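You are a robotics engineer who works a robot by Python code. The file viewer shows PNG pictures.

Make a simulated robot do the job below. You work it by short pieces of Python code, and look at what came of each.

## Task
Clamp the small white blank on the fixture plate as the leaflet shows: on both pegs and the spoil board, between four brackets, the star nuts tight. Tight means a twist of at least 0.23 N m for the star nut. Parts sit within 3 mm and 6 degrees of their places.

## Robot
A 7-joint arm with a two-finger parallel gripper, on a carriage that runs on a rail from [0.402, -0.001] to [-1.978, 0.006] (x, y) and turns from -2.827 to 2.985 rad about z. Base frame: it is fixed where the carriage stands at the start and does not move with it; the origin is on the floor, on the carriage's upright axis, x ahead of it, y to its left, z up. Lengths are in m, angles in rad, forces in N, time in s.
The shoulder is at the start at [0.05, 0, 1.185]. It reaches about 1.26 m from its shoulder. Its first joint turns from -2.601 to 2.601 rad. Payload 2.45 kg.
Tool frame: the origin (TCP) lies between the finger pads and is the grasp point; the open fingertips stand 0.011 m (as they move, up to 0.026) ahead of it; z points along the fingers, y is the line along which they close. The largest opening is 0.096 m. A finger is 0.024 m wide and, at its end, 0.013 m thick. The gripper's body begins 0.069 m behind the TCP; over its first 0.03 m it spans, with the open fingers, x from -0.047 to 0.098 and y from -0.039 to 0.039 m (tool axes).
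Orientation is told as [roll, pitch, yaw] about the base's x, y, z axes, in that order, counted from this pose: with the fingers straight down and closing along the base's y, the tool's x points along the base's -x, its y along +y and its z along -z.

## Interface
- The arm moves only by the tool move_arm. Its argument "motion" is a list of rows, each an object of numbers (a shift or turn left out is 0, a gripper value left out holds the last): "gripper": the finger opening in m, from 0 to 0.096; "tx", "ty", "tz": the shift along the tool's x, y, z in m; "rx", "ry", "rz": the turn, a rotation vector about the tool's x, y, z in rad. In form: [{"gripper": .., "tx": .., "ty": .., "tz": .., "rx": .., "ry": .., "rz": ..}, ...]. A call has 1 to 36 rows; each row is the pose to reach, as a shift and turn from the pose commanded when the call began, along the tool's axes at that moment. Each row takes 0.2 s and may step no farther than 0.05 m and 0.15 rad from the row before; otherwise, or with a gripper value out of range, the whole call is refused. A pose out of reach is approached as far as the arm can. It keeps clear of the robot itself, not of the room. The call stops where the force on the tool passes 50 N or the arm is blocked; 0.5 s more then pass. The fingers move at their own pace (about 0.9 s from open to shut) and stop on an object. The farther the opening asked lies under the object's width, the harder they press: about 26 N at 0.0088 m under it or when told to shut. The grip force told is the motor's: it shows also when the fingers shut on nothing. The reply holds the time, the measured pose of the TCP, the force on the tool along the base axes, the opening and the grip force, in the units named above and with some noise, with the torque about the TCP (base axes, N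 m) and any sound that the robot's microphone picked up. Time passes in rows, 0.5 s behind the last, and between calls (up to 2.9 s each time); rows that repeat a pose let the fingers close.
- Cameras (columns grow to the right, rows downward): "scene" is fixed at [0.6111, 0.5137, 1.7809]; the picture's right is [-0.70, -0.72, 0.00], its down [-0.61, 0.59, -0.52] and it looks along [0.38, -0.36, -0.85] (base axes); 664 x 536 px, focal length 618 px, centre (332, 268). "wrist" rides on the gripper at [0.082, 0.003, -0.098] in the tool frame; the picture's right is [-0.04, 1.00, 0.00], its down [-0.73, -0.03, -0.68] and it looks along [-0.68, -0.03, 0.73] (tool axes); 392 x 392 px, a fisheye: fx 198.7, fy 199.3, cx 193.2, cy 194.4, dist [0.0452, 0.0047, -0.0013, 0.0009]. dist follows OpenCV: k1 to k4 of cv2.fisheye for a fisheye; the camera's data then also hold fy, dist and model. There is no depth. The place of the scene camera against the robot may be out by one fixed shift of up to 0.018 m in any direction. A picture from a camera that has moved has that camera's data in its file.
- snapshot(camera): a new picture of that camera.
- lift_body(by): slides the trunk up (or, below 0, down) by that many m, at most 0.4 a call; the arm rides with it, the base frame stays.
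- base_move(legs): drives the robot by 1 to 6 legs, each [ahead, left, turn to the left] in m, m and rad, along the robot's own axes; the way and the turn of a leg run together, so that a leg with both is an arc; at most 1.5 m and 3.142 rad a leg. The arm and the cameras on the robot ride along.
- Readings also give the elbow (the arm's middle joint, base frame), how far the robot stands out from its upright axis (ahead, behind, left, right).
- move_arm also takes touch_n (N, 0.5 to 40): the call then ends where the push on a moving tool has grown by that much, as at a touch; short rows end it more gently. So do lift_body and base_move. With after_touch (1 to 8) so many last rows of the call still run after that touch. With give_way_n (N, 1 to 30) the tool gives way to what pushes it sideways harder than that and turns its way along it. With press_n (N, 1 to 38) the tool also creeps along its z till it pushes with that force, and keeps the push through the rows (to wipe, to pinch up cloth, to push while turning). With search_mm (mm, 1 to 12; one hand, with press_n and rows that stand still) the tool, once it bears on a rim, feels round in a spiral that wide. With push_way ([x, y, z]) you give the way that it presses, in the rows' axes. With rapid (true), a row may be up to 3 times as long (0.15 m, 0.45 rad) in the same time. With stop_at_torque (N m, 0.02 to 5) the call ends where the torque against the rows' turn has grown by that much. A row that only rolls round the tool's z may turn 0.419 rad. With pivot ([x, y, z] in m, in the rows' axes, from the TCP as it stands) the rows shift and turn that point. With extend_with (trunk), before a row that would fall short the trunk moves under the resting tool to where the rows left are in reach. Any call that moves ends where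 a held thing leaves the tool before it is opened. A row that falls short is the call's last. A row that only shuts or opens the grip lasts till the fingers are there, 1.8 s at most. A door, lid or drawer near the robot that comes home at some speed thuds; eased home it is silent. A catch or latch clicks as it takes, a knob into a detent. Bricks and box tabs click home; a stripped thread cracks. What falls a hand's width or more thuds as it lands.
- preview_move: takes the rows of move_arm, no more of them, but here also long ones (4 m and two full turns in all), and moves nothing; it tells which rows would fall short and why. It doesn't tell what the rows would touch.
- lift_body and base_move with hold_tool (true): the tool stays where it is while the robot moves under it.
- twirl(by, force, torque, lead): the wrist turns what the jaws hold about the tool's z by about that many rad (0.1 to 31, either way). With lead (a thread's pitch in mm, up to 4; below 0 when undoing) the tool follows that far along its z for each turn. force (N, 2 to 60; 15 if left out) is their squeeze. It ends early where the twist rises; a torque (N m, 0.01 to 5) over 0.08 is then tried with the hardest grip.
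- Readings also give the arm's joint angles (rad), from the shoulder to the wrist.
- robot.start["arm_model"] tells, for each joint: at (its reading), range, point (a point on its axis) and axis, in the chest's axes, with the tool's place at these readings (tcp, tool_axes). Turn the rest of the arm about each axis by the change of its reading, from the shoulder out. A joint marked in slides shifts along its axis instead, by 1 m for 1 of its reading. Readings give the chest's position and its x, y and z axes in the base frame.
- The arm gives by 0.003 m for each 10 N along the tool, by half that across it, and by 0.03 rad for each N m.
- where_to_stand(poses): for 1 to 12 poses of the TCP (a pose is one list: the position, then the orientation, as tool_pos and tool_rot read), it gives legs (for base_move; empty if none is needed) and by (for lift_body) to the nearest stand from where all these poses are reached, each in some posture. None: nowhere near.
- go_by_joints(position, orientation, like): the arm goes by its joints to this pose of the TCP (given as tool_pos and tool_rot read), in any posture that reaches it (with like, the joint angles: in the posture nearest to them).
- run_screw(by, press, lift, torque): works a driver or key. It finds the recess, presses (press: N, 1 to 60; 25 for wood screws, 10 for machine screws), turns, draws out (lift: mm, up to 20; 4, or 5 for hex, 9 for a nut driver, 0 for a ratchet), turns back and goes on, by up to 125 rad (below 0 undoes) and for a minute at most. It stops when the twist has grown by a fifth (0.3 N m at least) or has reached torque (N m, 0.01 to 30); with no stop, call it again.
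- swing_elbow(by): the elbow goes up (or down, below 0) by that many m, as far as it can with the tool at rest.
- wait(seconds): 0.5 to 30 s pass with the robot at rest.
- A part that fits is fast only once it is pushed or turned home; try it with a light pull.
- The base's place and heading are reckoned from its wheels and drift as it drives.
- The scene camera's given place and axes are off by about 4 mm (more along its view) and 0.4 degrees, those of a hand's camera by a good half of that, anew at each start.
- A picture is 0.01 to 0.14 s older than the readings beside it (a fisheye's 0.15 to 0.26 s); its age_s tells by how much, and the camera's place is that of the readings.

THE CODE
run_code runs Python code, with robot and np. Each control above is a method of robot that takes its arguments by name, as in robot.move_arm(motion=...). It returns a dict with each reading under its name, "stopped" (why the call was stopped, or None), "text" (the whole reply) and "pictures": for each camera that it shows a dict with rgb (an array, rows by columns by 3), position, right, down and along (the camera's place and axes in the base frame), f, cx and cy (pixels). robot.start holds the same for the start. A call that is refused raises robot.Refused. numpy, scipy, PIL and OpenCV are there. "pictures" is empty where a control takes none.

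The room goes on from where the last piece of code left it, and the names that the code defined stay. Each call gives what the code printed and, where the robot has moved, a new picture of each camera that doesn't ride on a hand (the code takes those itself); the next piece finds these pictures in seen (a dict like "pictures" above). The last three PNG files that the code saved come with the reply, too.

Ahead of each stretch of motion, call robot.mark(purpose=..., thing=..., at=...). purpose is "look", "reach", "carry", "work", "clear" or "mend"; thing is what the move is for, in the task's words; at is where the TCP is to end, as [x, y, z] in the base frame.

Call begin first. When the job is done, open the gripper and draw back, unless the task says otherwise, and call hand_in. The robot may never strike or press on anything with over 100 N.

Request:
begin()

```text
The code runs in /workdir/runs/start0.
clock: 0.0
tool_pos: [0.7515, -0.5432, 1.1278]
tool_rot: [-0.001, 0.0, 0.0]
contact_force: [1.1, -1.0, 0.2]
moment: [-0.01, 0.01, -0.01]
width: 0.0962
gripper_force: 0.1
joint angles: [0.66, 1.749, 0.215, 0.229, 0.0, -1.749, -0.66]
elbow: [0.6723, -0.4842, 1.3276]
trunk travel left (down, up): [-0.69, 0.02]
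robot x, y, heading: [-0.001, -0.0019, 0.001]
stands out: [0.804, 2.188, 0.3, 0.613]
chest position: [-0.0005, 0.0005, 1.1838]
chest axes: [[1.0, 0.0, 0.0], [0.0, 1.0, 0.0], [0.0, 0.0, 1.0]]
at 0 s; pictures: scene
```

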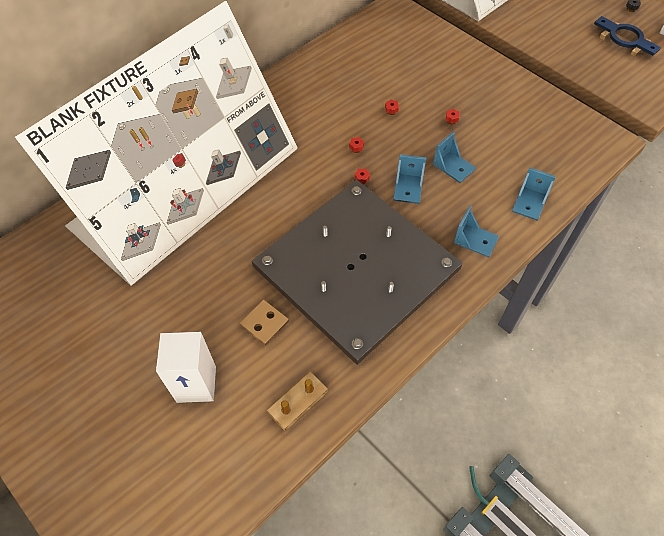

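```python
import json, os
from PIL import Image
s=robot.start
for k,v in s.items():
    if k not in('pictures',): print(k, v)
for c,p in s['pictures'].items():
    print(c,{k:v for k,v in p.items() if k!='rgb'})
im=Image.fromarray(s['pictures']['scene']['rgb'])
im.crop((0,0,310,290)).resize((1395,1305),Image.LANCZOS).save('leaf.png')
w=robot.snapshot(camera='wrist')
print(w['text'])
p=w['pictures']['wrist']
print({k:v for k,v in p.items() if k!='rgb'})
Image.fromarray(p['rgb']).resize((1176,1176),Image.LANCZOS).save('w.png')
```

```text
stopped None
text clock: 0.0
tool_pos: [0.7515, -0.5432, 1.1278]
tool_rot: [-0.001, 0.0, 0.0]
contact_force: [1.1, -1.0, 0.2]
moment: [-0.01, 0.01, -0.01]
width: 0.0962
gripper_force: 0.1
joint angles: [0.66, 1.749, 0.215, 0.229, 0.0, -1.749, -0.66]
elbow: [0.6723, -0.4842, 1.3276]
trunk travel left (down, up): [-0.69, 0.02]
robot x, y, heading: [-0.001, -0.0019, 0.001]
stands out: [0.804, 2.188, 0.3, 0.613]
chest position: [-0.0005, 0.0005, 1.1838]
chest axes: [[1.0, 0.0, 0.0], [0.0, 1.0, 0.0], [0.0, 0.0, 1.0]]
clock 0.0
tool_pos [0.7515, -0.5432, 1.1278]
tool_rot [-0.001, 0.0, 0.0]
contact_force [1.1, -1.0, 0.2]
moment [-0.01, 0.01, -0.01]
width 0.0962
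gripper_force 0.1
joint angles [0.66, 1.749, 0.215, 0.229, 0.0, -1.749, -0.66]
elbow [0.6723, -0.4842, 1.3276]
trunk travel left (down, up) [-0.69, 0.02]
robot x, y, heading [-0.001, -0.0019, 0.001]
stands out [0.804, 2.188, 0.3, 0.613]
chest position [-0.0005, 0.0005, 1.1838]
chest axes [[1.0, 0.0, 0.0], [0.0, 1.0, 0.0], [0.0, 0.0, 1.0]]
arm_model {'at': [0.65904, 1.7483, 0.21433, 0.22794, -0.00017, -1.7483, -0.65921], 'range': [[-2.56563, 2.56563], [0.66323, 2.40855], [0.0, 0.29671], [0.0, 0.29671], [-2.86234, 2.86234], [-2.00713, 2.00713], [-3.00197, 3.00197]], 'point': [[0.05, 0.0, -0.13], [0.05, 0.0, 0.0], [0.4814, -0.3341, 0.0979], [0.6743, -0.4835, 0.1417], [0.6743, -0.4835, 0.1417], [0.7521, -0.5437, 0.1593], [0.7521, -0.5437, 0.0943]], 'axis': [[0.0, 0.0, -1.0], [-0.6123, -0.7906, 0.0], [0.7782, -0.6027, 0.1766], [0.7782, -0.6027, 0.1766], [0.7782, -0.6027, 0.1766], [-0.6123, -0.7906, 0.0001], [0.0, -0.0002, -1.0]], 'slides': [False, False, True, True, False, False, False], 'tcp': [0.7521, -0.5437, -0.0573], 'tool_axes': [[-1.0, -0.0002, 0.0], [-0.0002, 1.0, -0.0002], [0.0, -0.0002, -1.0]]}
scene {'position': array([0.6111, 0.5137, 1.7809]), 'right': array([-0.697 , -0.7171,  0.    ]), 'down': array([-0.6113,  0.5941, -0.5229]), 'along': array([ 0.375 , -0.3644, -0.8524]), 'f': 617.7, 'cx': 332.0, 'cy': 268.0, 'age_s': 0.106}
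wrist {'position': array([ 0.6693, -0.5423,  1.225 ]), 'right': array([4.020e-02, 9.992e-01, 5.000e-04]), 'down': array([ 0.7332, -0.0298,  0.6795]), 'along': array([ 0.6789, -0.0269, -0.7338]), 'f': 198.7, 'cx': 193.2, 'cy': 194.4, 'fy': 199.3, 'dist': array([ 0.0452,  0.0047, -0.0013,  0.0009]), 'model': 'fisheye', 'age_s': 0.205}
taken
{'position': array([ 0.6693, -0.5423,  1.225 ]), 'right': array([4.020e-02, 9.992e-01, 5.000e-04]), 'down': array([ 0.7332, -0.0298,  0.6795]), 'along': array([ 0.6789, -0.0269, -0.7338]), 'f': 198.7, 'cx': 193.2, 'cy': 194.4, 'fy': 199.3, 'dist': array([ 0.0452,  0.0047, -0.0013,  0.0009]), 'model': 'fisheye', 'age_s': 0.205}
at 0 s; pictures: leaf.png, w.png
```

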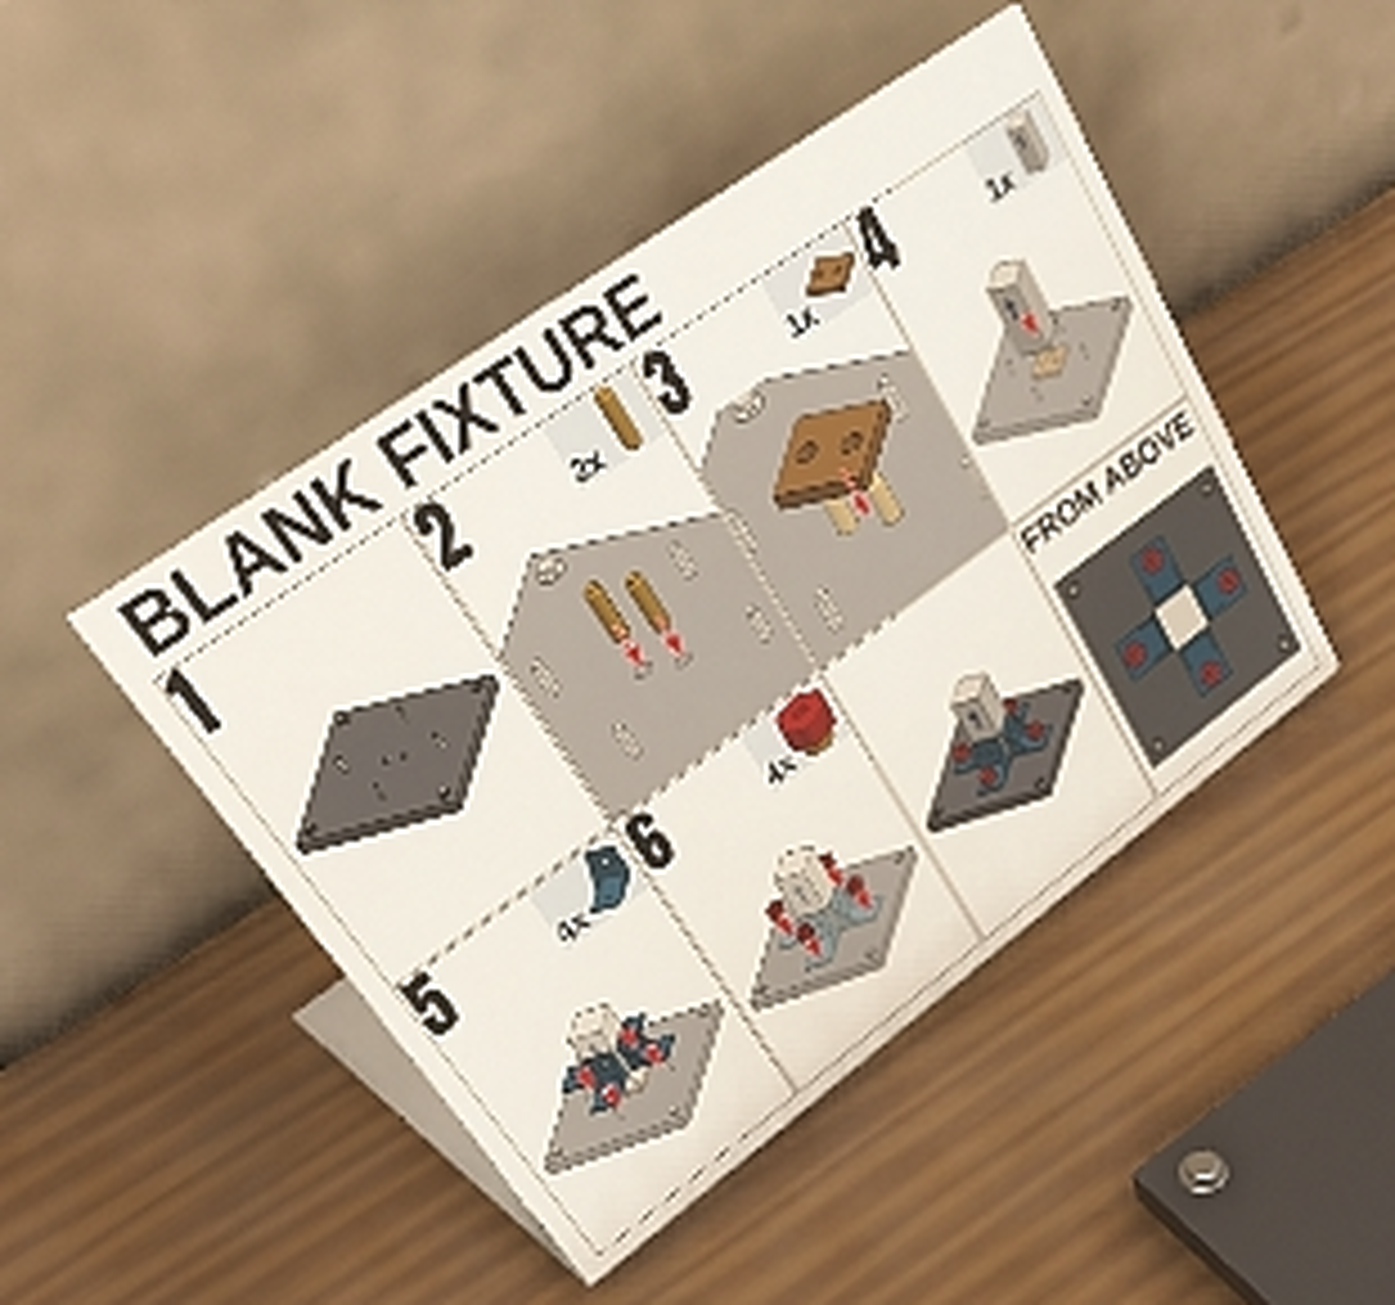

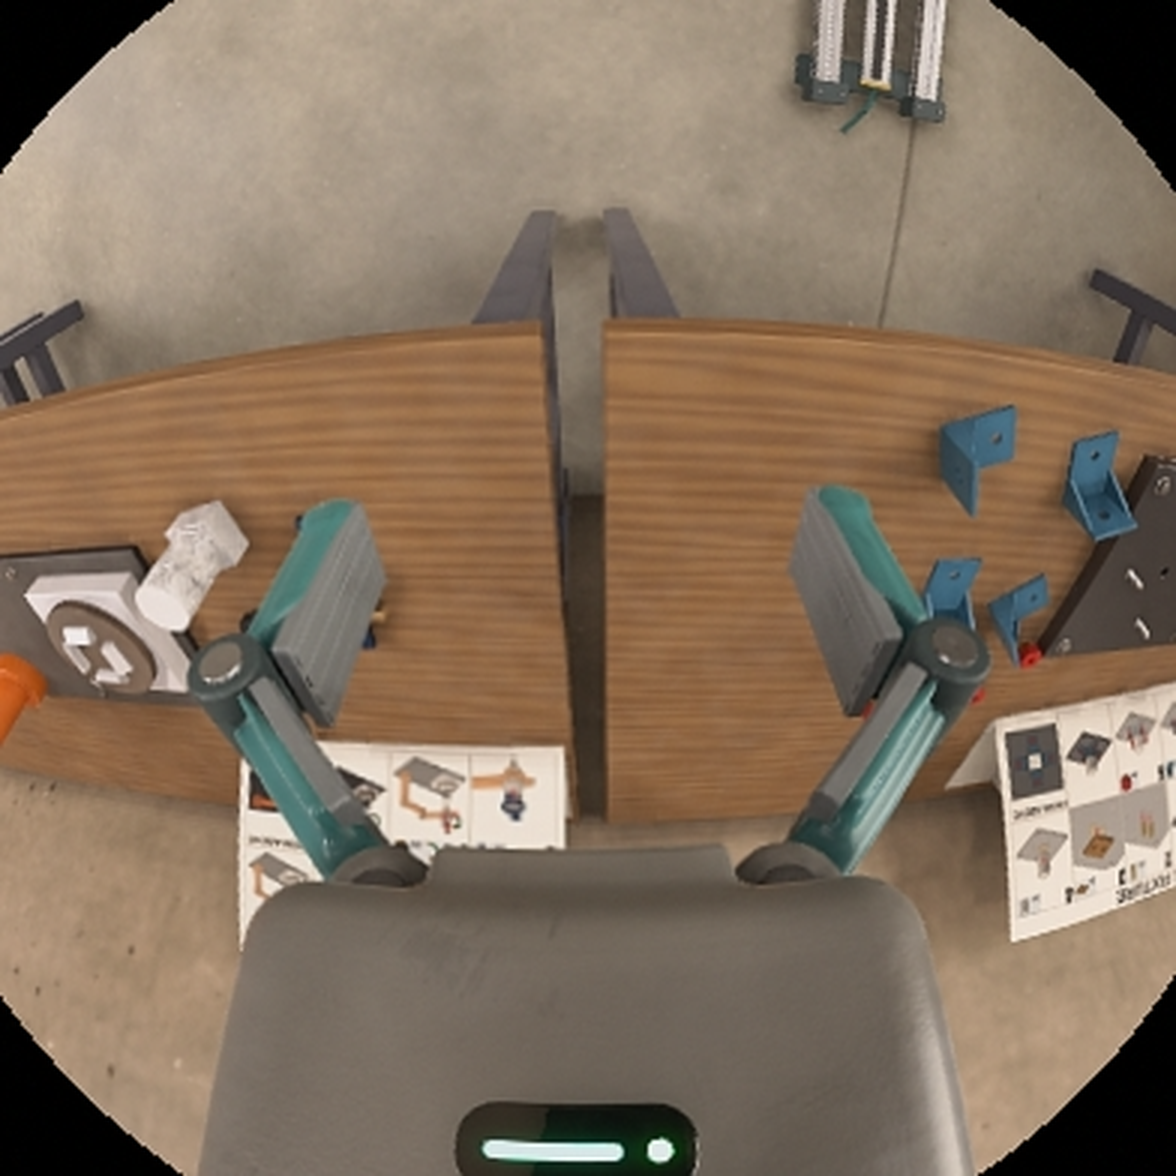

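```python
import cv2
from scipy.spatial.transform import Rotation as Rot
from PIL import ImageDraw
def snap(cam,n=4):
    ps=[robot.snapshot(camera=cam)['pictures'][cam] for i in range(n)]
    p=dict(ps[-1]); p['rgb']=np.mean([q['rgb'].astype(float) for q in ps],0)
    for k in('position','right','down','along'): p[k]=np.mean([q[k] for q in ps],0)
    return p
def crop(p,box,sc,name,grid=True,gamma=1.0,marks=None):
    x0,y0,x1,y1=box
    a=np.clip(255*(np.clip(p['rgb'],0,255)/255.)**gamma,0,255).astype(np.uint8)
    im=Image.fromarray(a).crop(box).resize((int((x1-x0)*sc),int((y1-y0)*sc)),Image.BICUBIC)
    d=ImageDraw.Draw(im)
    if grid:
        st=10 if sc>=5 else 20
        for x in range((x0//st+1)*st,x1,st):
            X=(x-x0+0.5)*sc; d.line([(X,0),(X,8)],fill=(255,255,0)); d.text((X+2,8),str(x),fill=(255,255,0))
        for y in range((y0//st+1)*st,y1,st):
            Y=(y-y0+0.5)*sc; d.line([(0,Y),(8,Y)],fill=(255,255,0)); d.text((10,Y-4),str(y),fill=(255,255,0))
    if marks is not None:
        for (u,v) in marks:
            X=(u-x0+0.5)*sc;Y=(v-y0+0.5)*sc
            d.ellipse([X-1.5,Y-1.5,X+1.5,Y+1.5],fill=(0,255,0))
    im.save(name)
S0=snap('scene',10); W0=snap('wrist',6)
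print(robot.snapshot(camera='scene'))  if False else None
crop(S0,(330,85,570,275),6,'a.png')
crop(S0,(140,280,350,445),7,'b.png')
crop(S0,(240,170,470,375),6,'c.png',gamma=0.7)
```

```text
at 0 s; pictures: a.png, b.png, c.png
```

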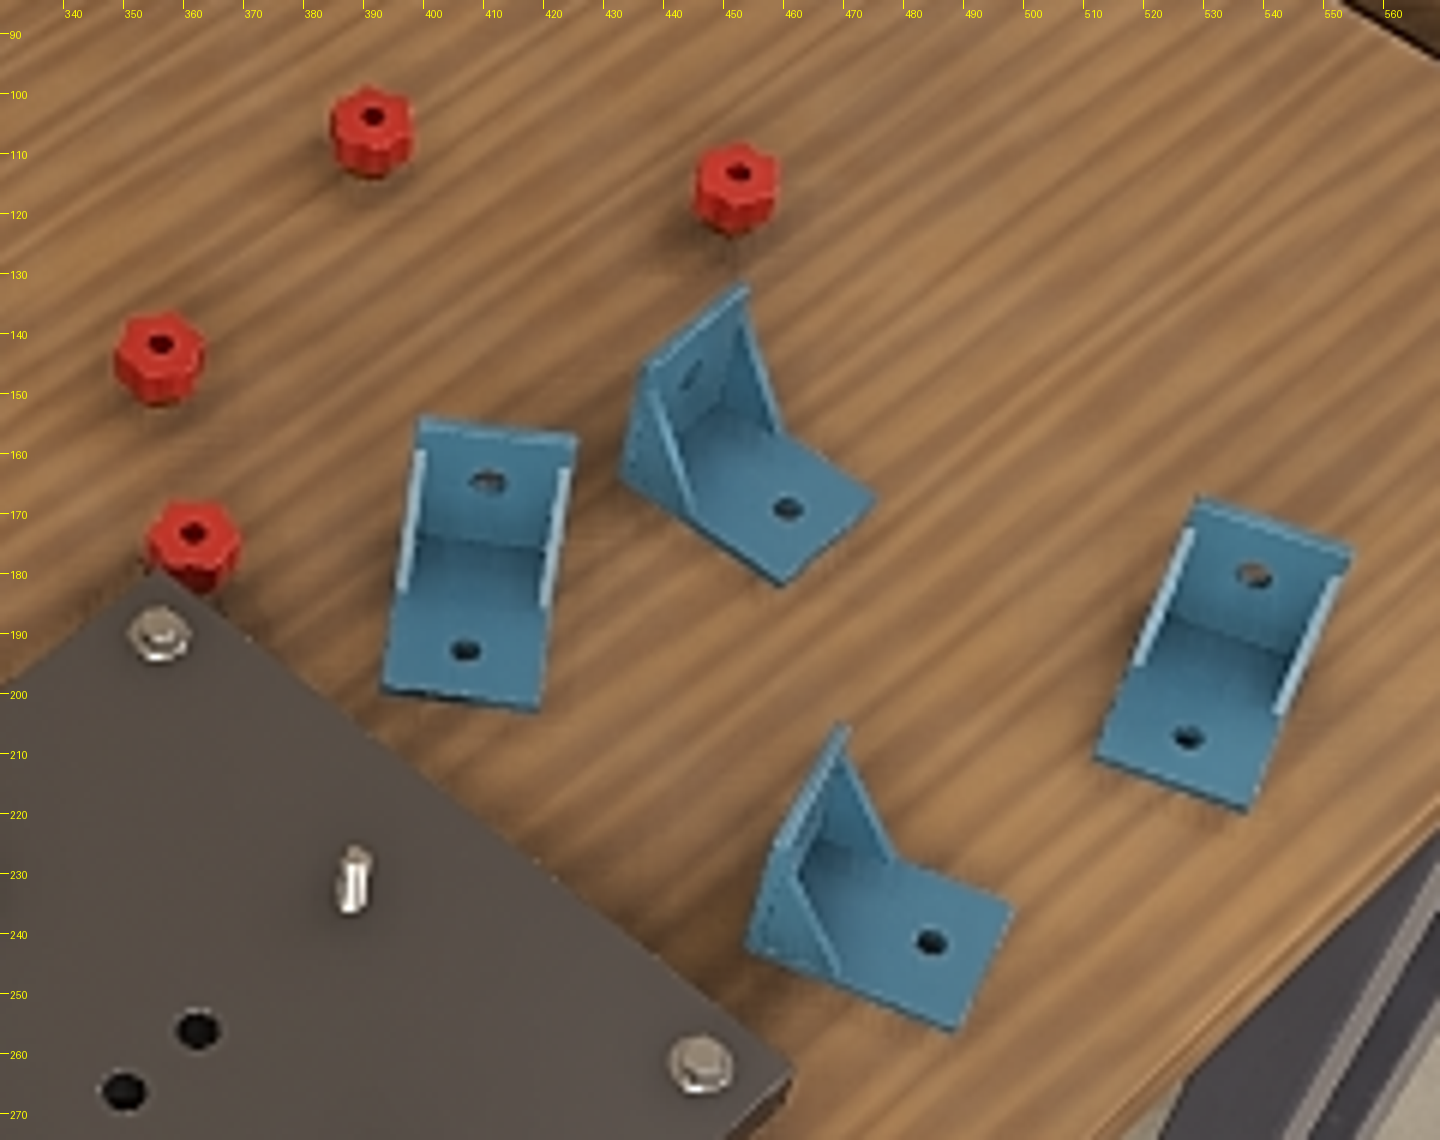

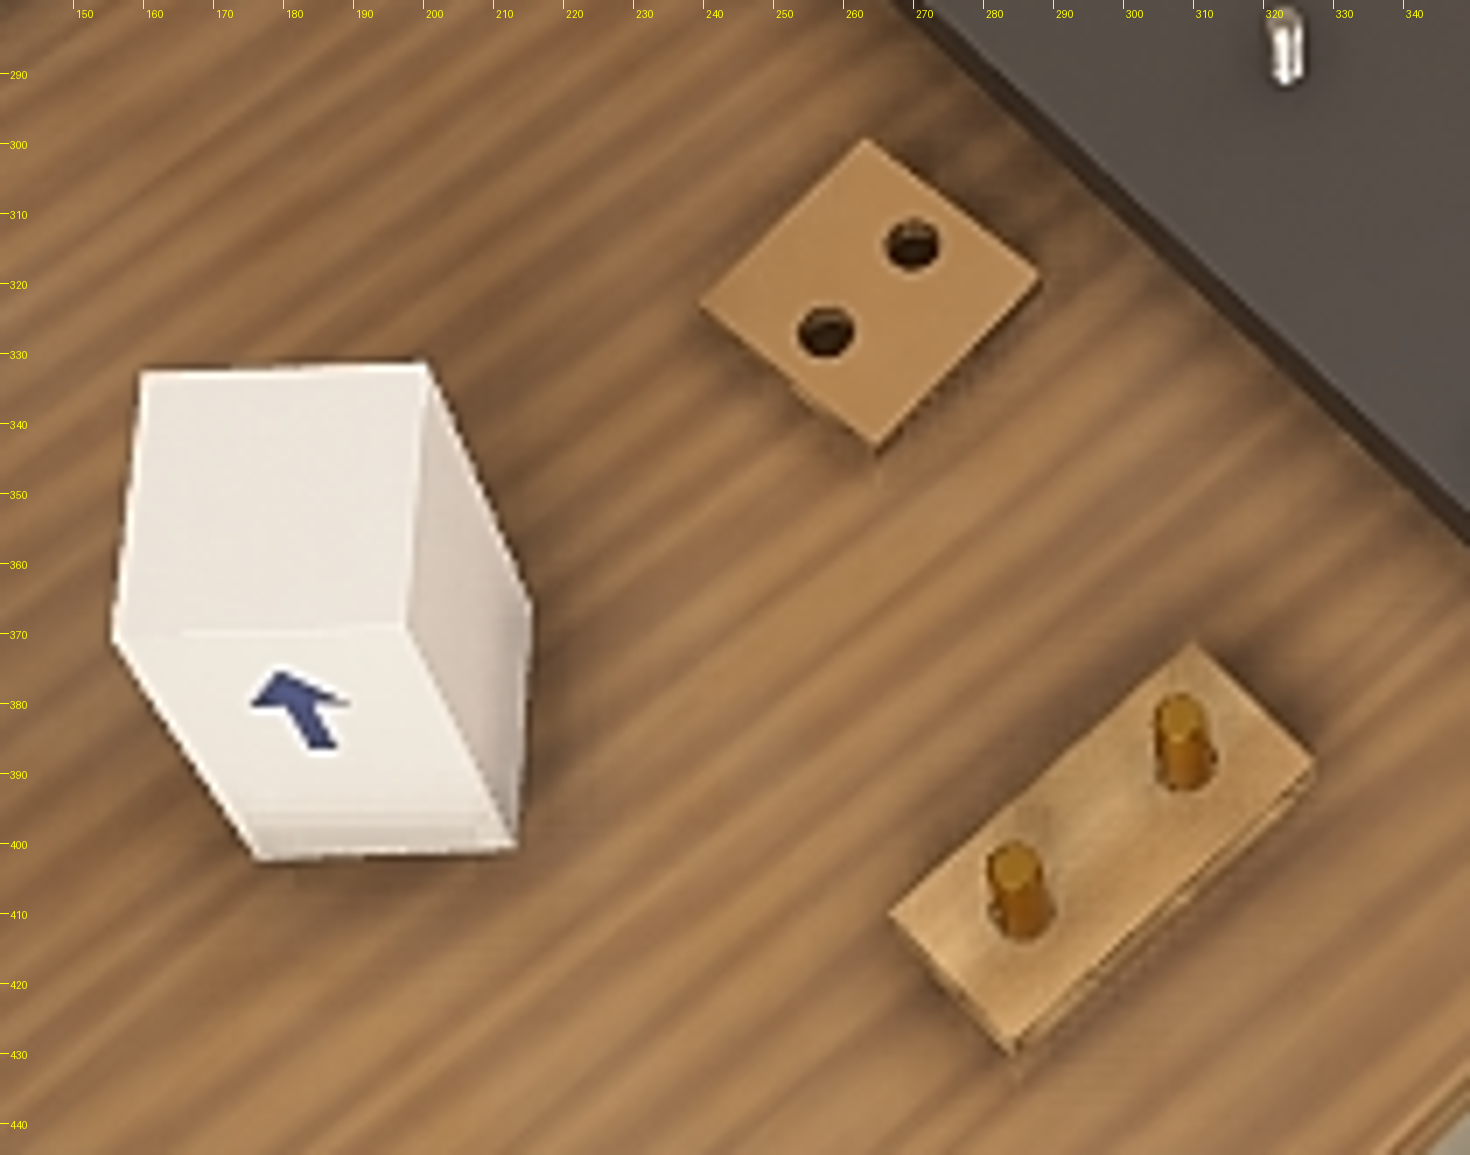

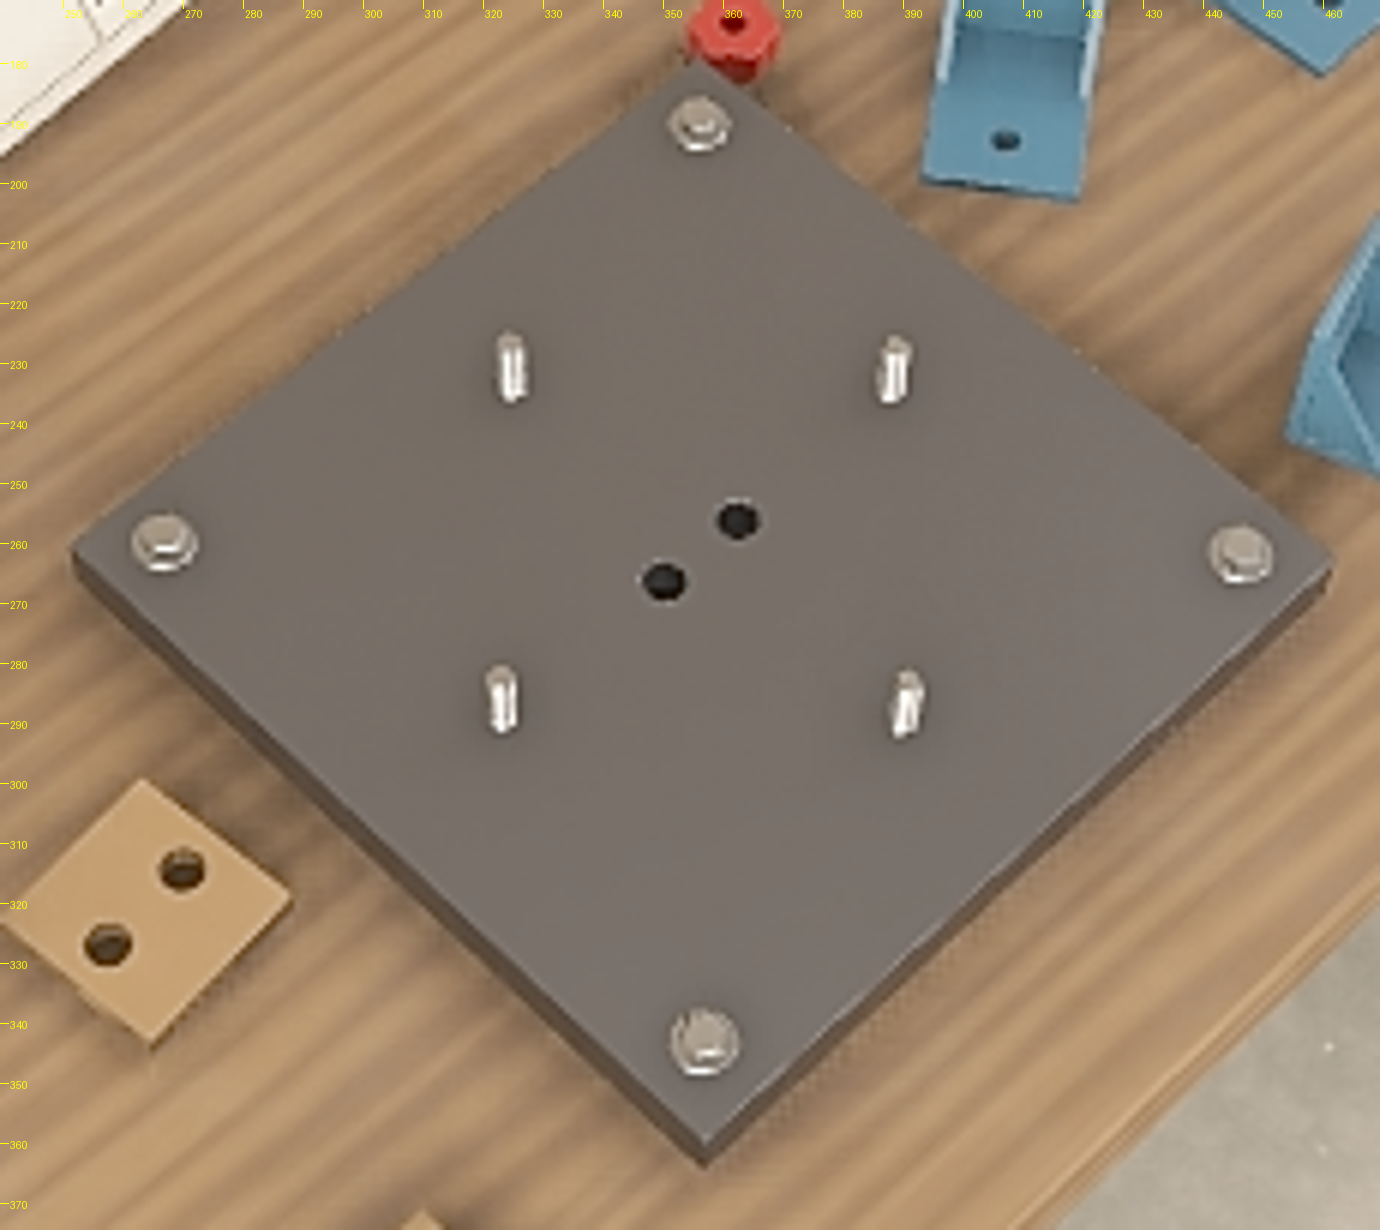

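```python
src=np.float32([[67/4.5-.5,616/4.5-.5],[1020/4.5-.5,3/4.5-.5],[1338/4.5-.5,663/4.5-.5],[591/4.5-.5,1284/4.5-.5]])
dst=np.float32([[0,0],[2400,0],[2400,1700],[0,1700]])
H=cv2.getPerspectiveTransform(src,dst)
L=cv2.warpPerspective(S0['rgb'].astype(np.float32),H,(2400,1700),flags=cv2.INTER_LANCZOS4)
L=np.clip(L,0,255).astype(np.uint8)
Image.fromarray(L[200:,:1250]).save('a.png')
Image.fromarray(L[200:,1150:]).save('b.png')
crop(W0,(290,120,392,250),10,'c.png',gamma=0.8)
```

```text
at 0 s; pictures: a.png, b.png, c.png
```

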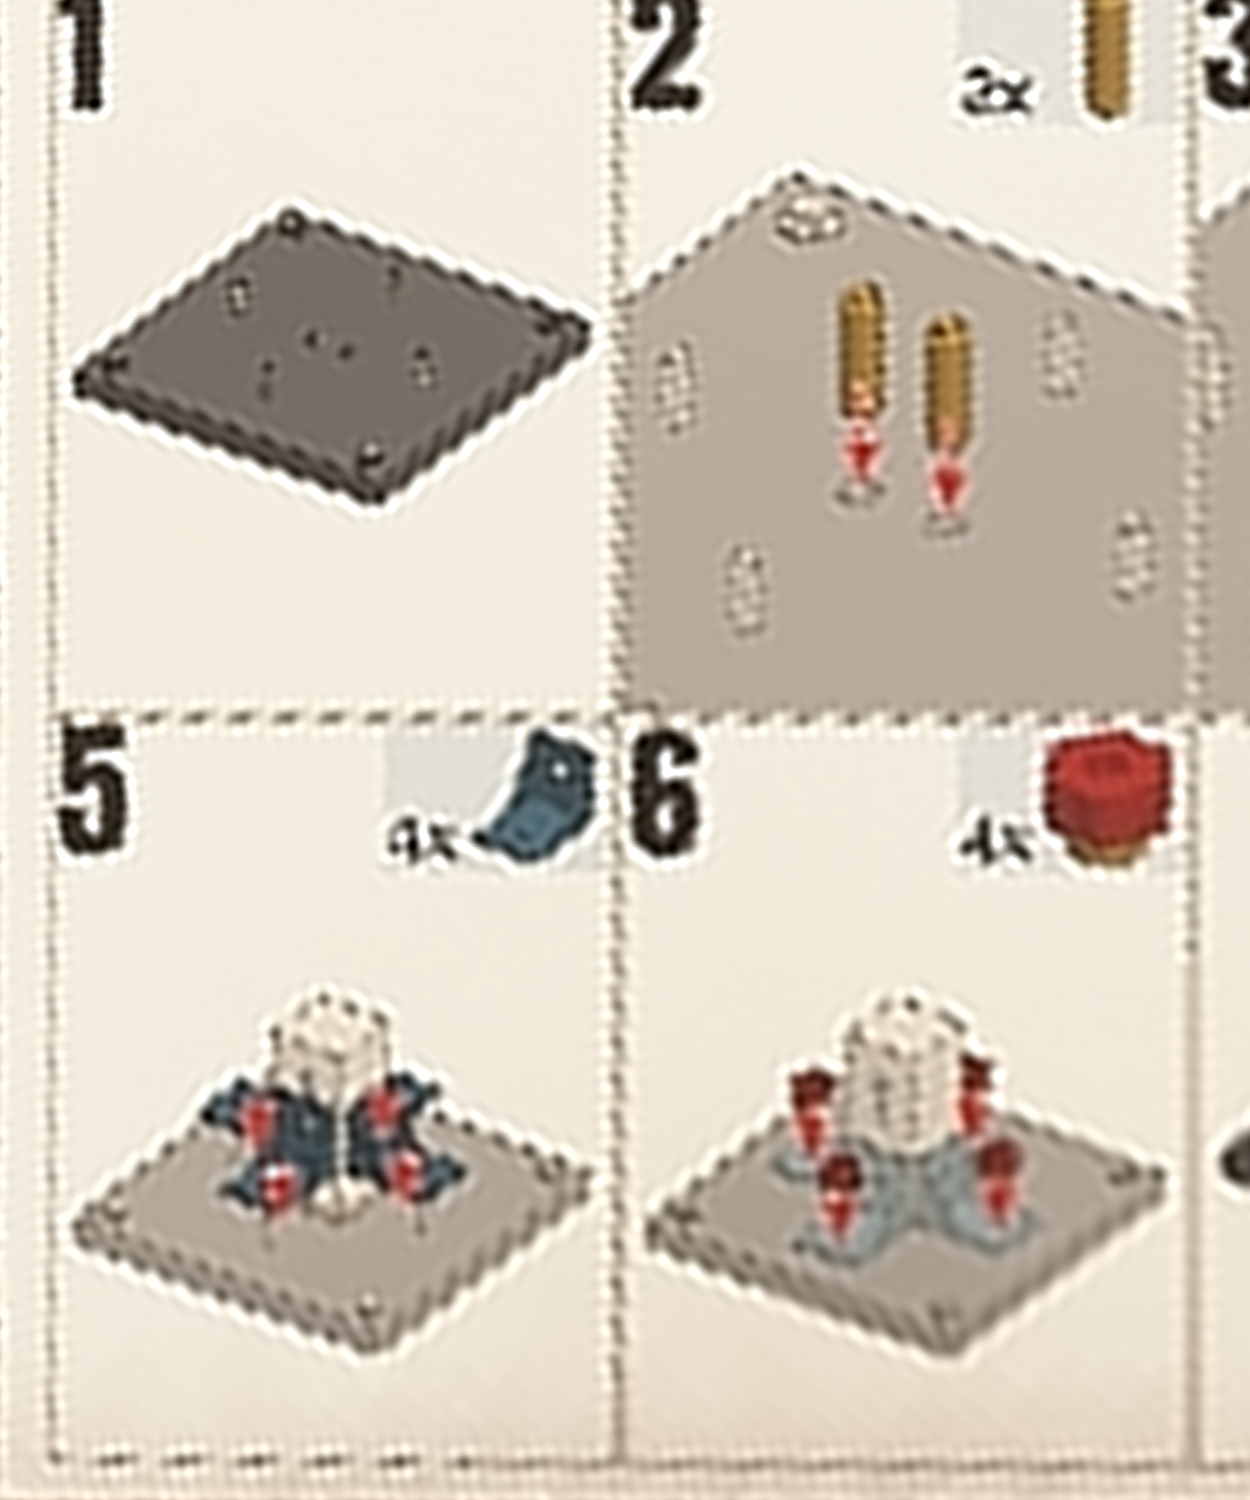

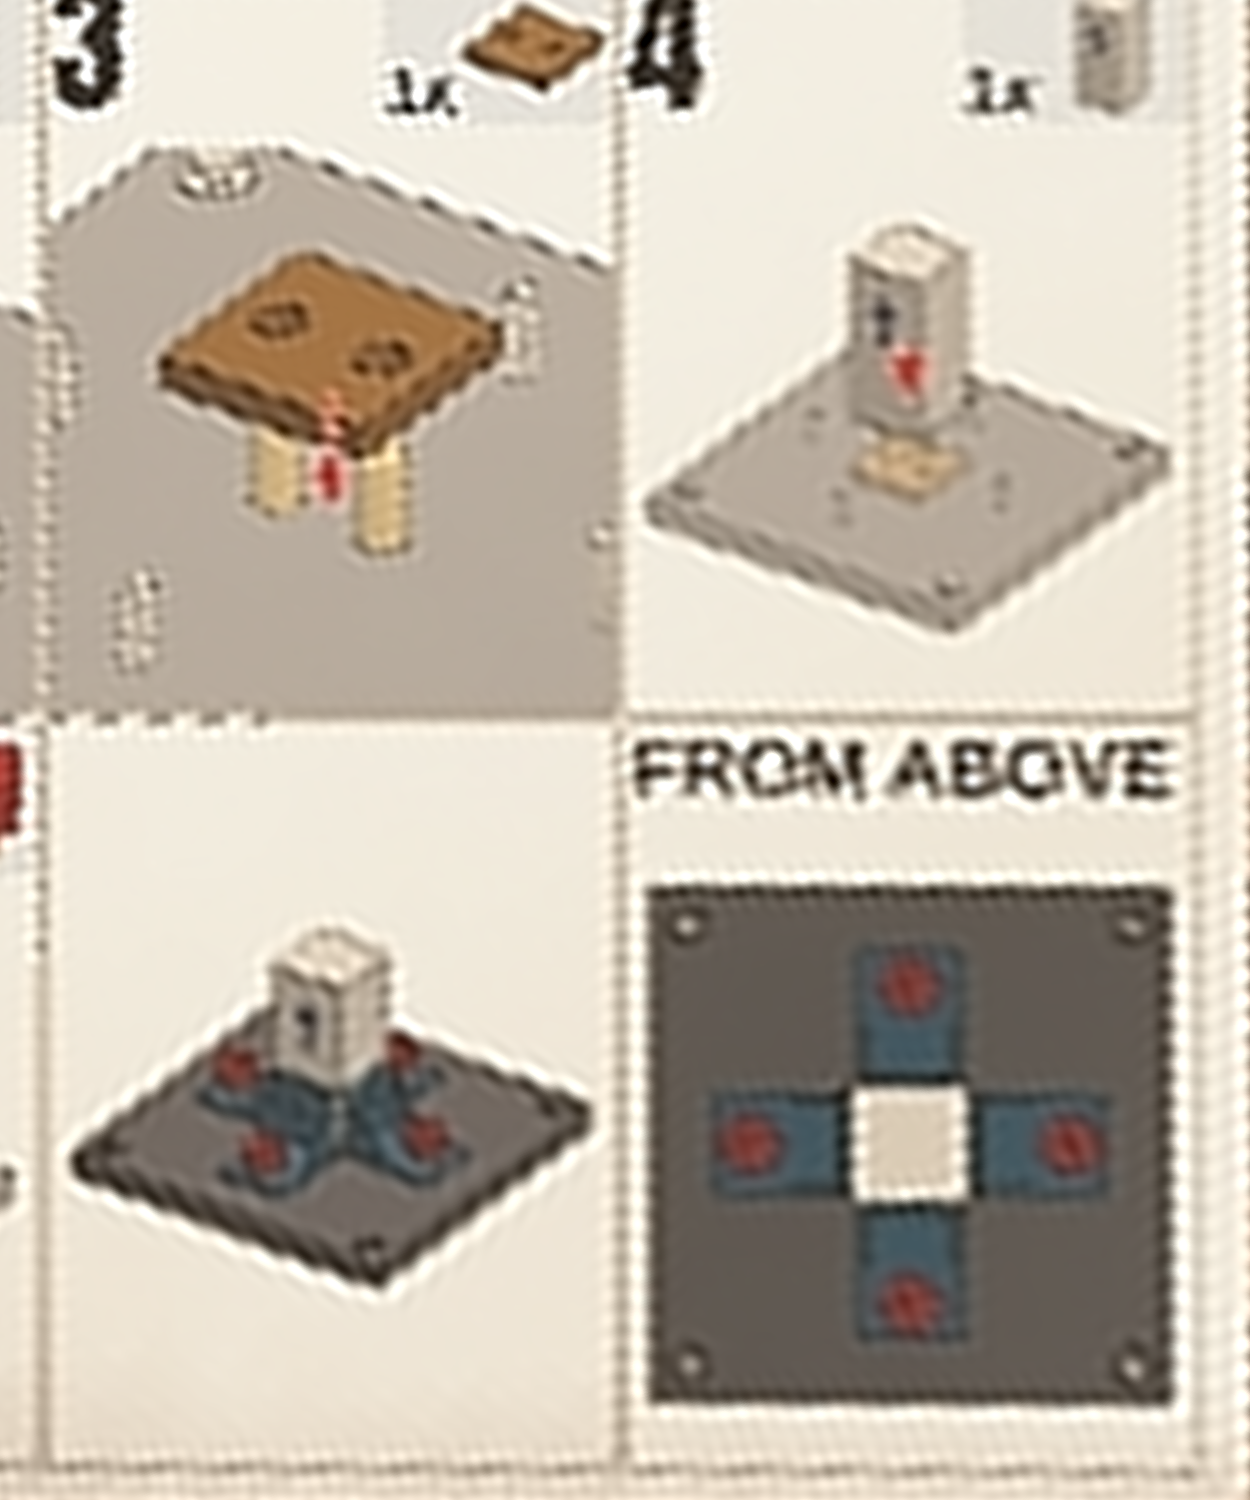

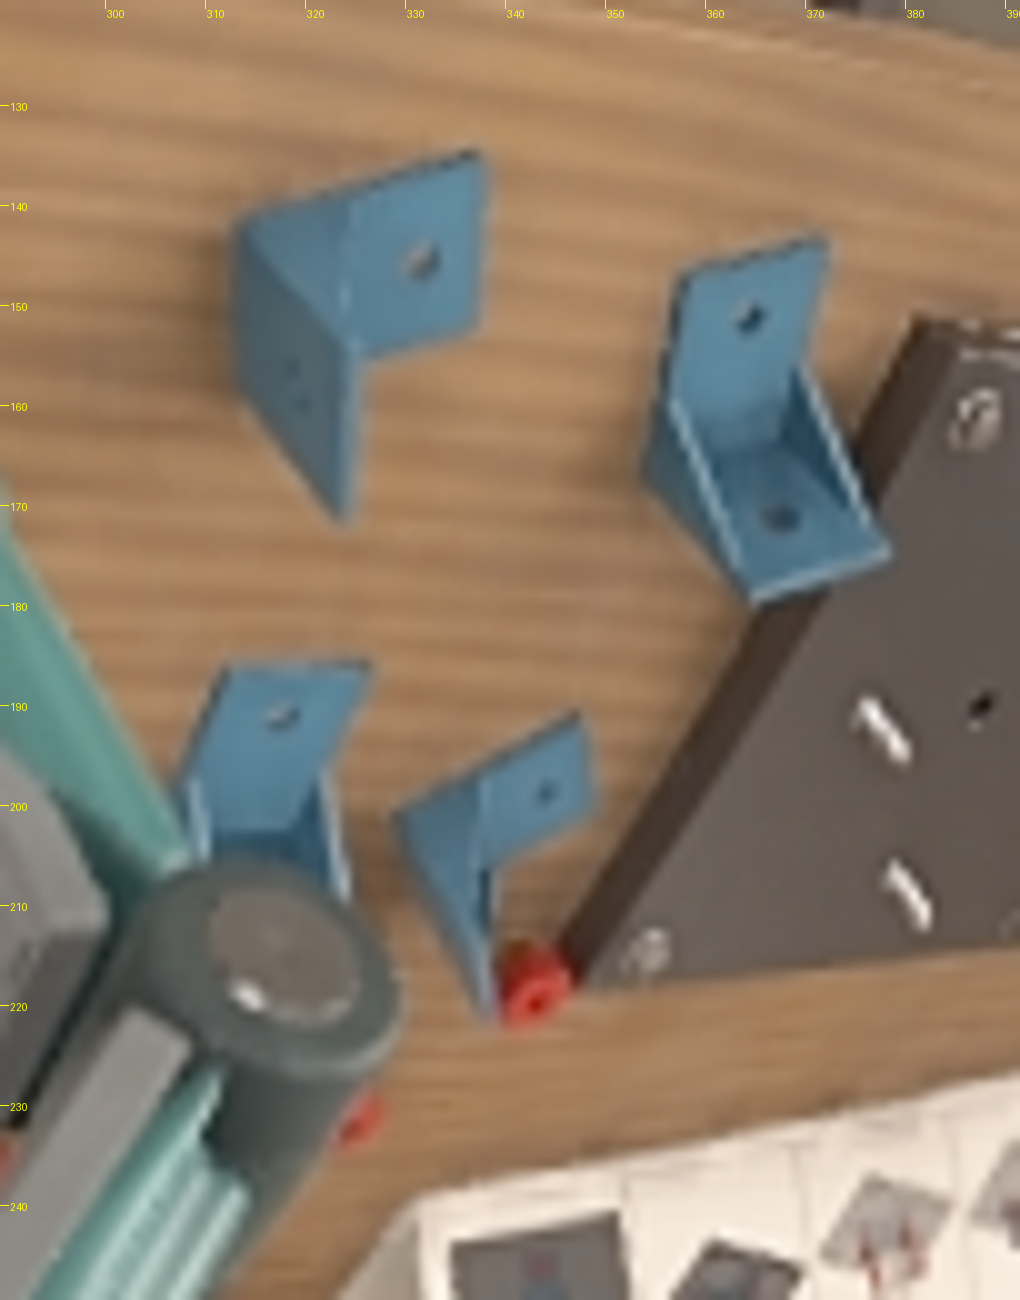

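```python
def ray(p,u,v):
    if 'dist' in p:
        x=(u-p['cx'])/p['f']; y=(v-p['cy'])/p['fy']; td=np.hypot(x,y); t=td; k=p['dist']
        for i in range(20):
            t=td/(1+k[0]*t**2+k[1]*t**4+k[2]*t**6+k[3]*t**8)
        d=np.array([np.sin(t)*x/td,np.sin(t)*y/td,np.cos(t)])
    else:
        d=np.array([(u-p['cx'])/p['f'],(v-p['cy'])/p['f'],1]);d/=np.linalg.norm(d)
    return np.array(p['position']), d[0]*p['right']+d[1]*p['down']+d[2]*p['along']
def proj(p,X):
    X=np.atleast_2d(X)-p['position']; x=X@p['right'];y=X@p['down'];z=X@p['along']
    if 'dist' in p:
        r=np.hypot(x,y); t=np.arctan2(r,z);k=p['dist']; td=t*(1+k[0]*t**2+k[1]*t**4+k[2]*t**6+k[3]*t**8)
        return np.c_[p['cx']+p['f']*td*x/r,p['cy']+p['fy']*td*y/r]
    return np.c_[p['cx']+p['f']*x/z,p['cy']+p['f']*y/z]
def onz(p,u,v,z):
    o,d=ray(p,u,v); return o+d*(z-o[2])/d[2]
def tri(obs):
    A=np.zeros((3,3));b=np.zeros(3);rs=[]
    for p,u,v in obs:
        o,d=ray(p,u,v);d=d/np.linalg.norm(d);M=np.eye(3)-np.outer(d,d);A+=M;b+=M@o;rs.append((o,M))
    X=np.linalg.solve(A,b)
    return X,[np.linalg.norm(M@(X-o)) for o,M in rs]
def cp(box,sc,X,Y): return (box[0]+X/sc-.5, box[1]+Y/sc-.5)
np.set_printoptions(precision=4,suppress=True,linewidth=150)
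A=lambda X,Y:cp((330,85),6,X,Y); B=lambda X,Y:cp((140,280),7,X,Y); C=lambda X,Y:cp((240,170),6,X,Y); Wc=lambda X,Y:cp((290,120),10,X,Y)
pairs={'bA':(A(1188,738),Wc(422,261)),'bB':(A(931,942),Wc(750,318)),'bC':(A(788,509),Wc(281,716)),'bD':(A(466,651),Wc(546,793)),
'h1':(C(738,520),Wc(982,707)),'pc_r':(C(1333,560),Wc(957,352)),'n1':(A(193,533),Wc(537,1002)),'sR_top':(C(897,345),Wc(903,757)),'sF_top':(C(510,342),Wc(925,922)),
'bBtop':(A(843,722),Wc(757,601)),'bAtop':(A(1199,497),Wc(345,522))}
for k,(a,b) in pairs.items():
    print(k,*tri([(S0,*a),(W0,*b)]))
```

```text
bA [ 0.8588 -0.2298  0.8653] [np.float64(0.0027769336212904137), np.float64(0.002776933621290381)]
bB [ 0.8672 -0.1135  0.8649] [np.float64(0.00330077146469035), np.float64(0.0033007714646904416)]
bC [ 1.0031 -0.2136  0.8638] [np.float64(0.0015414355167979808), np.float64(0.0015414355167980272)]
bD [ 1.0371 -0.0965  0.8639] [np.float64(0.0023574190756949255), np.float64(0.0023574190756945547)]
h1 [0.9925 0.0715 0.8782] [np.float64(0.0036745079979365516), np.float64(0.0036745079979367662)]
pc_r [ 0.8639 -0.0412  0.8779] [np.float64(0.0037070493303073457), np.float64(0.0037070493303073544)]
n1 [ 1.1217 -0.0599  0.8788] [np.float64(0.0020173079176908494), np.float64(0.002017307917690657)]
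sR_top [0.9917 0.0068 0.9012] [np.float64(0.002532359528167551), np.float64(0.002532359528167572)]
sF_top [1.0719 0.0859 0.9002] [np.float64(0.003071334269782583), np.float64(0.003071334269782497)]
bBtop [ 0.9193 -0.1219  0.9155] [np.float64(0.0028470215450708946), np.float64(0.00284702154507109)]
bAtop [ 0.8977 -0.2666  0.9152] [np.float64(0.0022197742077750575), np.float64(0.00221977420777495)]
at 0 s; pictures: none, as the robot has not moved
```

```python
zt=0.860; zp=0.877
def pr(n,uv,z): 
    X=onz(S0,*uv,z); print(n,X); return X
pc=[pr('plate',C(*q),zp) for q in[(703,57),(1333,560),(706,1142),(71,547)]]
print([np.linalg.norm(pc[i]-pc[i-1]) for i in range(4)], np.mean(pc,0), [np.degrees(np.arctan2(*(pc[i]-pc[i-1])[[1,0]])) for i in range(4)])
h=[pr('hole',C(*q),zp) for q in[(738,520),(664,581)]]; print(np.linalg.norm(h[0]-h[1]))
st=[pr('stud',C(*q),zp) for q in[(513,392),(891,393),(903,727),(503,721)]]
st=[pr('studtop',C(*q),0.9) for q in[(510,342),(897,345),(909,680),(501,675)]]
bc=[pr('board',B(*q),zt+.006) for q in[(865,138),(1041,272),(876,443),(700,302)]]
print([np.linalg.norm(bc[i]-bc[i-1]) for i in range(4)], np.mean(bc,0), [np.degrees(np.arctan2(*(bc[i]-bc[i-1])[[1,0]])) for i in range(4)])
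bh=[pr('bh',B(*q),zt+.006) for q in[(912,244),(826,332)]]; print(np.linalg.norm(bh[0]-bh[1]))
kb=[pr('blank bot',B(*q),zt) for q in[(256,860),(516,847),(532,603)]]
print([np.linalg.norm(kb[i]-kb[i-1]) for i in range(3)])
for z in(.95,.96,.97):
    kt=[pr('blank top',B(*q),z) for q in[(112,640),(405,626),(427,362),(141,373)]]
    print([np.linalg.norm(kt[i]-kt[i-1]) for i in range(4)], np.mean(kt,0), [np.degrees(np.arctan2(*(kt[i]-kt[i-1])[[1,0]])) for i in range(4)])
for z in(.872,.88):
  [pr('holder',B(*q),z) for q in[(1193,641),(1315,762),(1010,1043),(888,912)]]
  [pr('pegbase',B(*q),z) for q in[(1186,763),(1023,912)]]
pr('holderbot',B(1013,1060),zt)
for z in(.895,.90,.91):
  [pr('pegtop',B(*q),z) for q in[(1179,717),(1013,866)]]
for q in [(193,533),(160,344),(373,116),(738,173)]: pr('nut',A(*q),.879)
for q in src: pr('leaflet',q,zt)
```

```text
plate [ 1.1174 -0.0431  0.877 ]
plate [ 0.8603 -0.0405  0.877 ]
plate [0.8596 0.217  0.877 ]
plate [1.1167 0.2169 0.877 ]
[np.float64(0.26001418476987986), np.float64(0.2570993330739216), np.float64(0.25747803826325266), np.float64(0.2570496353781357)] [0.9885 0.0876 0.877 ] [np.float64(-89.83824330894366), np.float64(179.4188200723205), np.float64(90.15523189644085), np.float64(-0.016001364190277357)]
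hole [0.9891 0.0725 0.877 ]
hole [0.9894 0.1025 0.877 ]
0.030057869088595833
stud [1.067  0.0881 0.877 ]
stud [0.9888 0.0081 0.877 ]
stud [0.9089 0.0886 0.877 ]
stud [0.9883 0.1675 0.877 ]
studtop [1.0687 0.0873 0.9   ]
studtop [0.9895 0.0074 0.9   ]
studtop [0.9103 0.0874 0.9   ]
studtop [0.9896 0.1667 0.9   ]
board [1.0503 0.2489 0.866 ]
board [0.994  0.2427 0.866 ]
board [0.9878 0.2996 0.866 ]
board [1.0441 0.3055 0.866 ]
[np.float64(0.056984342718609554), np.float64(0.05666042132227027), np.float64(0.057274873207356525), np.float64(0.05663626042041387)] [1.019  0.2742 0.866 ] [np.float64(-83.73382246553585), np.float64(-173.69520686793106), np.float64(96.24145834382347), np.float64(6.010900486167318)]
bh [1.0208 0.2597 0.866 ]
bh [1.0174 0.2894 0.866 ]
0.029911524714404406
blank bot [1.0095 0.4621 0.86  ]
blank bot [0.9719 0.4191 0.86  ]
blank bot [1.0147 0.3805 0.86  ]
[np.float64(0.08173922135046388), np.float64(0.05709498471901022), np.float64(0.057659948201134605)]
blank top [1.0288 0.4602 0.95  ]
blank top [0.9895 0.4153 0.95  ]
blank top [1.0338 0.3753 0.95  ]
blank top [1.0739 0.4203 0.95  ]
[np.float64(0.06026310919711503), np.float64(0.05965911325509988), np.float64(0.059752531751949334), np.float64(0.06034768279996055)] [1.0315 0.4178 0.95  ] [np.float64(138.53033023541568), np.float64(-131.2519838776529), np.float64(-42.12969753796748), np.float64(48.25701012932168)]
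blank top [1.0238 0.4608 0.96  ]
blank top [0.9849 0.4165 0.96  ]
blank top [1.0287 0.3769 0.96  ]
blank top [1.0684 0.4214 0.96  ]
[np.float64(0.05953783408341752), np.float64(0.058941107318704486), np.float64(0.059033401510621274), np.float64(0.05962138983089143)] [1.0264 0.4189 0.96  ] [np.float64(138.53033023541562), np.float64(-131.25198387765295), np.float64(-42.12969753796754), np.float64(48.25701012932172)]
blank top [1.0187 0.4615 0.97  ]
blank top [0.9803 0.4177 0.97  ]
blank top [1.0236 0.3786 0.97  ]
blank top [1.0628 0.4225 0.97  ]
[np.float64(0.05881255896972023), np.float64(0.058223101382308906), np.float64(0.05831427126929318), np.float64(0.058895096861822184)] [1.0214 0.4201 0.97  ] [np.float64(138.53033023541568), np.float64(-131.25198387765292), np.float64(-42.12969753796756), np.float64(48.25701012932165)]
holder [0.8993 0.2819 0.872 ]
holder [0.8598 0.282  0.872 ]
holder [0.8599 0.372  0.872 ]
holder [0.8997 0.3718 0.872 ]
pegbase [0.8794 0.3026 0.872 ]
pegbase [0.8793 0.3509 0.872 ]
holder [0.8967 0.2839 0.88  ]
holder [0.8576 0.2841 0.88  ]
holder [0.8577 0.3733 0.88  ]
holder [0.8971 0.373  0.88  ]
pegbase [0.8771 0.3044 0.88  ]
pegbase [0.877  0.3523 0.88  ]
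holderbot [0.86   0.3722 0.86  ]
pegtop [0.8813 0.3019 0.895 ]
pegtop [0.8815 0.3498 0.895 ]
pegtop [0.8798 0.3031 0.9   ]
pegtop [0.88   0.3507 0.9   ]
pegtop [0.8767 0.3055 0.91  ]
pegtop [0.8769 0.3526 0.91  ]
nut [ 1.1194 -0.0584  0.879 ]
nut [ 1.1828 -0.1078  0.879 ]
nut [ 1.2054 -0.2341  0.879 ]
nut [ 1.1013 -0.3027  0.879 ]
leaflet [1.6844 0.3618 0.86  ]
leaflet [ 1.7289 -0.221   0.86  ]
leaflet [ 1.2677 -0.0268  0.86  ]
leaflet [1.2331 0.3919 0.86  ]
at 0 s; pictures: none, as the robot has not moved
```

```python
for i in range(4):
    r=robot.snapshot(camera='wrist'); p=r['pictures']['wrist']; print(list(r.keys()),p['position'],p['right'],p['along'],p['rgb'].mean())
print(onz(S0,500,290,zt),onz(S0,300,495,zt))
print(robot.where_to_stand(poses=[[1.2054,-0.2341,0.89,0,0,0],[1.012,0.42,1.1,0,0,0.8],[0.88,0.3,0.9,0,0,1.57],[0.86,-0.23,0.9,0,0,-0.9],[0.91,0.087,0.9,0,0,0],[1.07,0.087,0.91,0,0,2.8]]))
print(robot.where_to_stand(poses=[[1.05,0.087,0.91,0,-0.35,3.1415]]))
print(robot.where_to_stand(poses=[[1.07,0.087,0.91,0,0,3.1415]]))
```

```text
['stopped', 'text', 'taken', 'pictures'] [ 0.6693 -0.5423  1.225 ] [0.0402 0.9992 0.0005] [ 0.6789 -0.0269 -0.7338] 110.00067463209774
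['stopped', 'text', 'taken', 'pictures'] [ 0.6693 -0.5423  1.225 ] [0.0402 0.9992 0.0005] [ 0.6789 -0.0269 -0.7338] 123.85993466264057
['stopped', 'text', 'taken', 'pictures'] [ 0.6693 -0.5423  1.225 ] [0.0402 0.9992 0.0005] [ 0.6789 -0.0269 -0.7338] 122.97387590240177
['stopped', 'text', 'taken', 'pictures'] [ 0.6693 -0.5423  1.225 ] [0.0402 0.9992 0.0005] [ 0.6789 -0.0269 -0.7338] 116.56194467582952
[ 0.7841 -0.0554  0.86  ] [0.7755 0.4177 0.86  ]
{'stopped': None, 'text': 'legs: [[0.378, -0.0012, 0.0]]\nby: 0.0', 'legs': [[0.378, -0.0012, 0.0]], 'by': 0.0, 'pictures': {}}
{'stopped': None, 'text': 'legs: [[0.303, -0.0009, 0.0]]\nby: -0.1', 'legs': [[0.303, -0.0009, 0.0]], 'by': -0.1, 'pictures': {}}
{'stopped': None, 'text': 'legs: [[0.303, -0.0009, 0.0]]\nby: 0.0', 'legs': [[0.303, -0.0009, 0.0]], 'by': 0.0, 'pictures': {}}
at 0 s; pictures: scene
```

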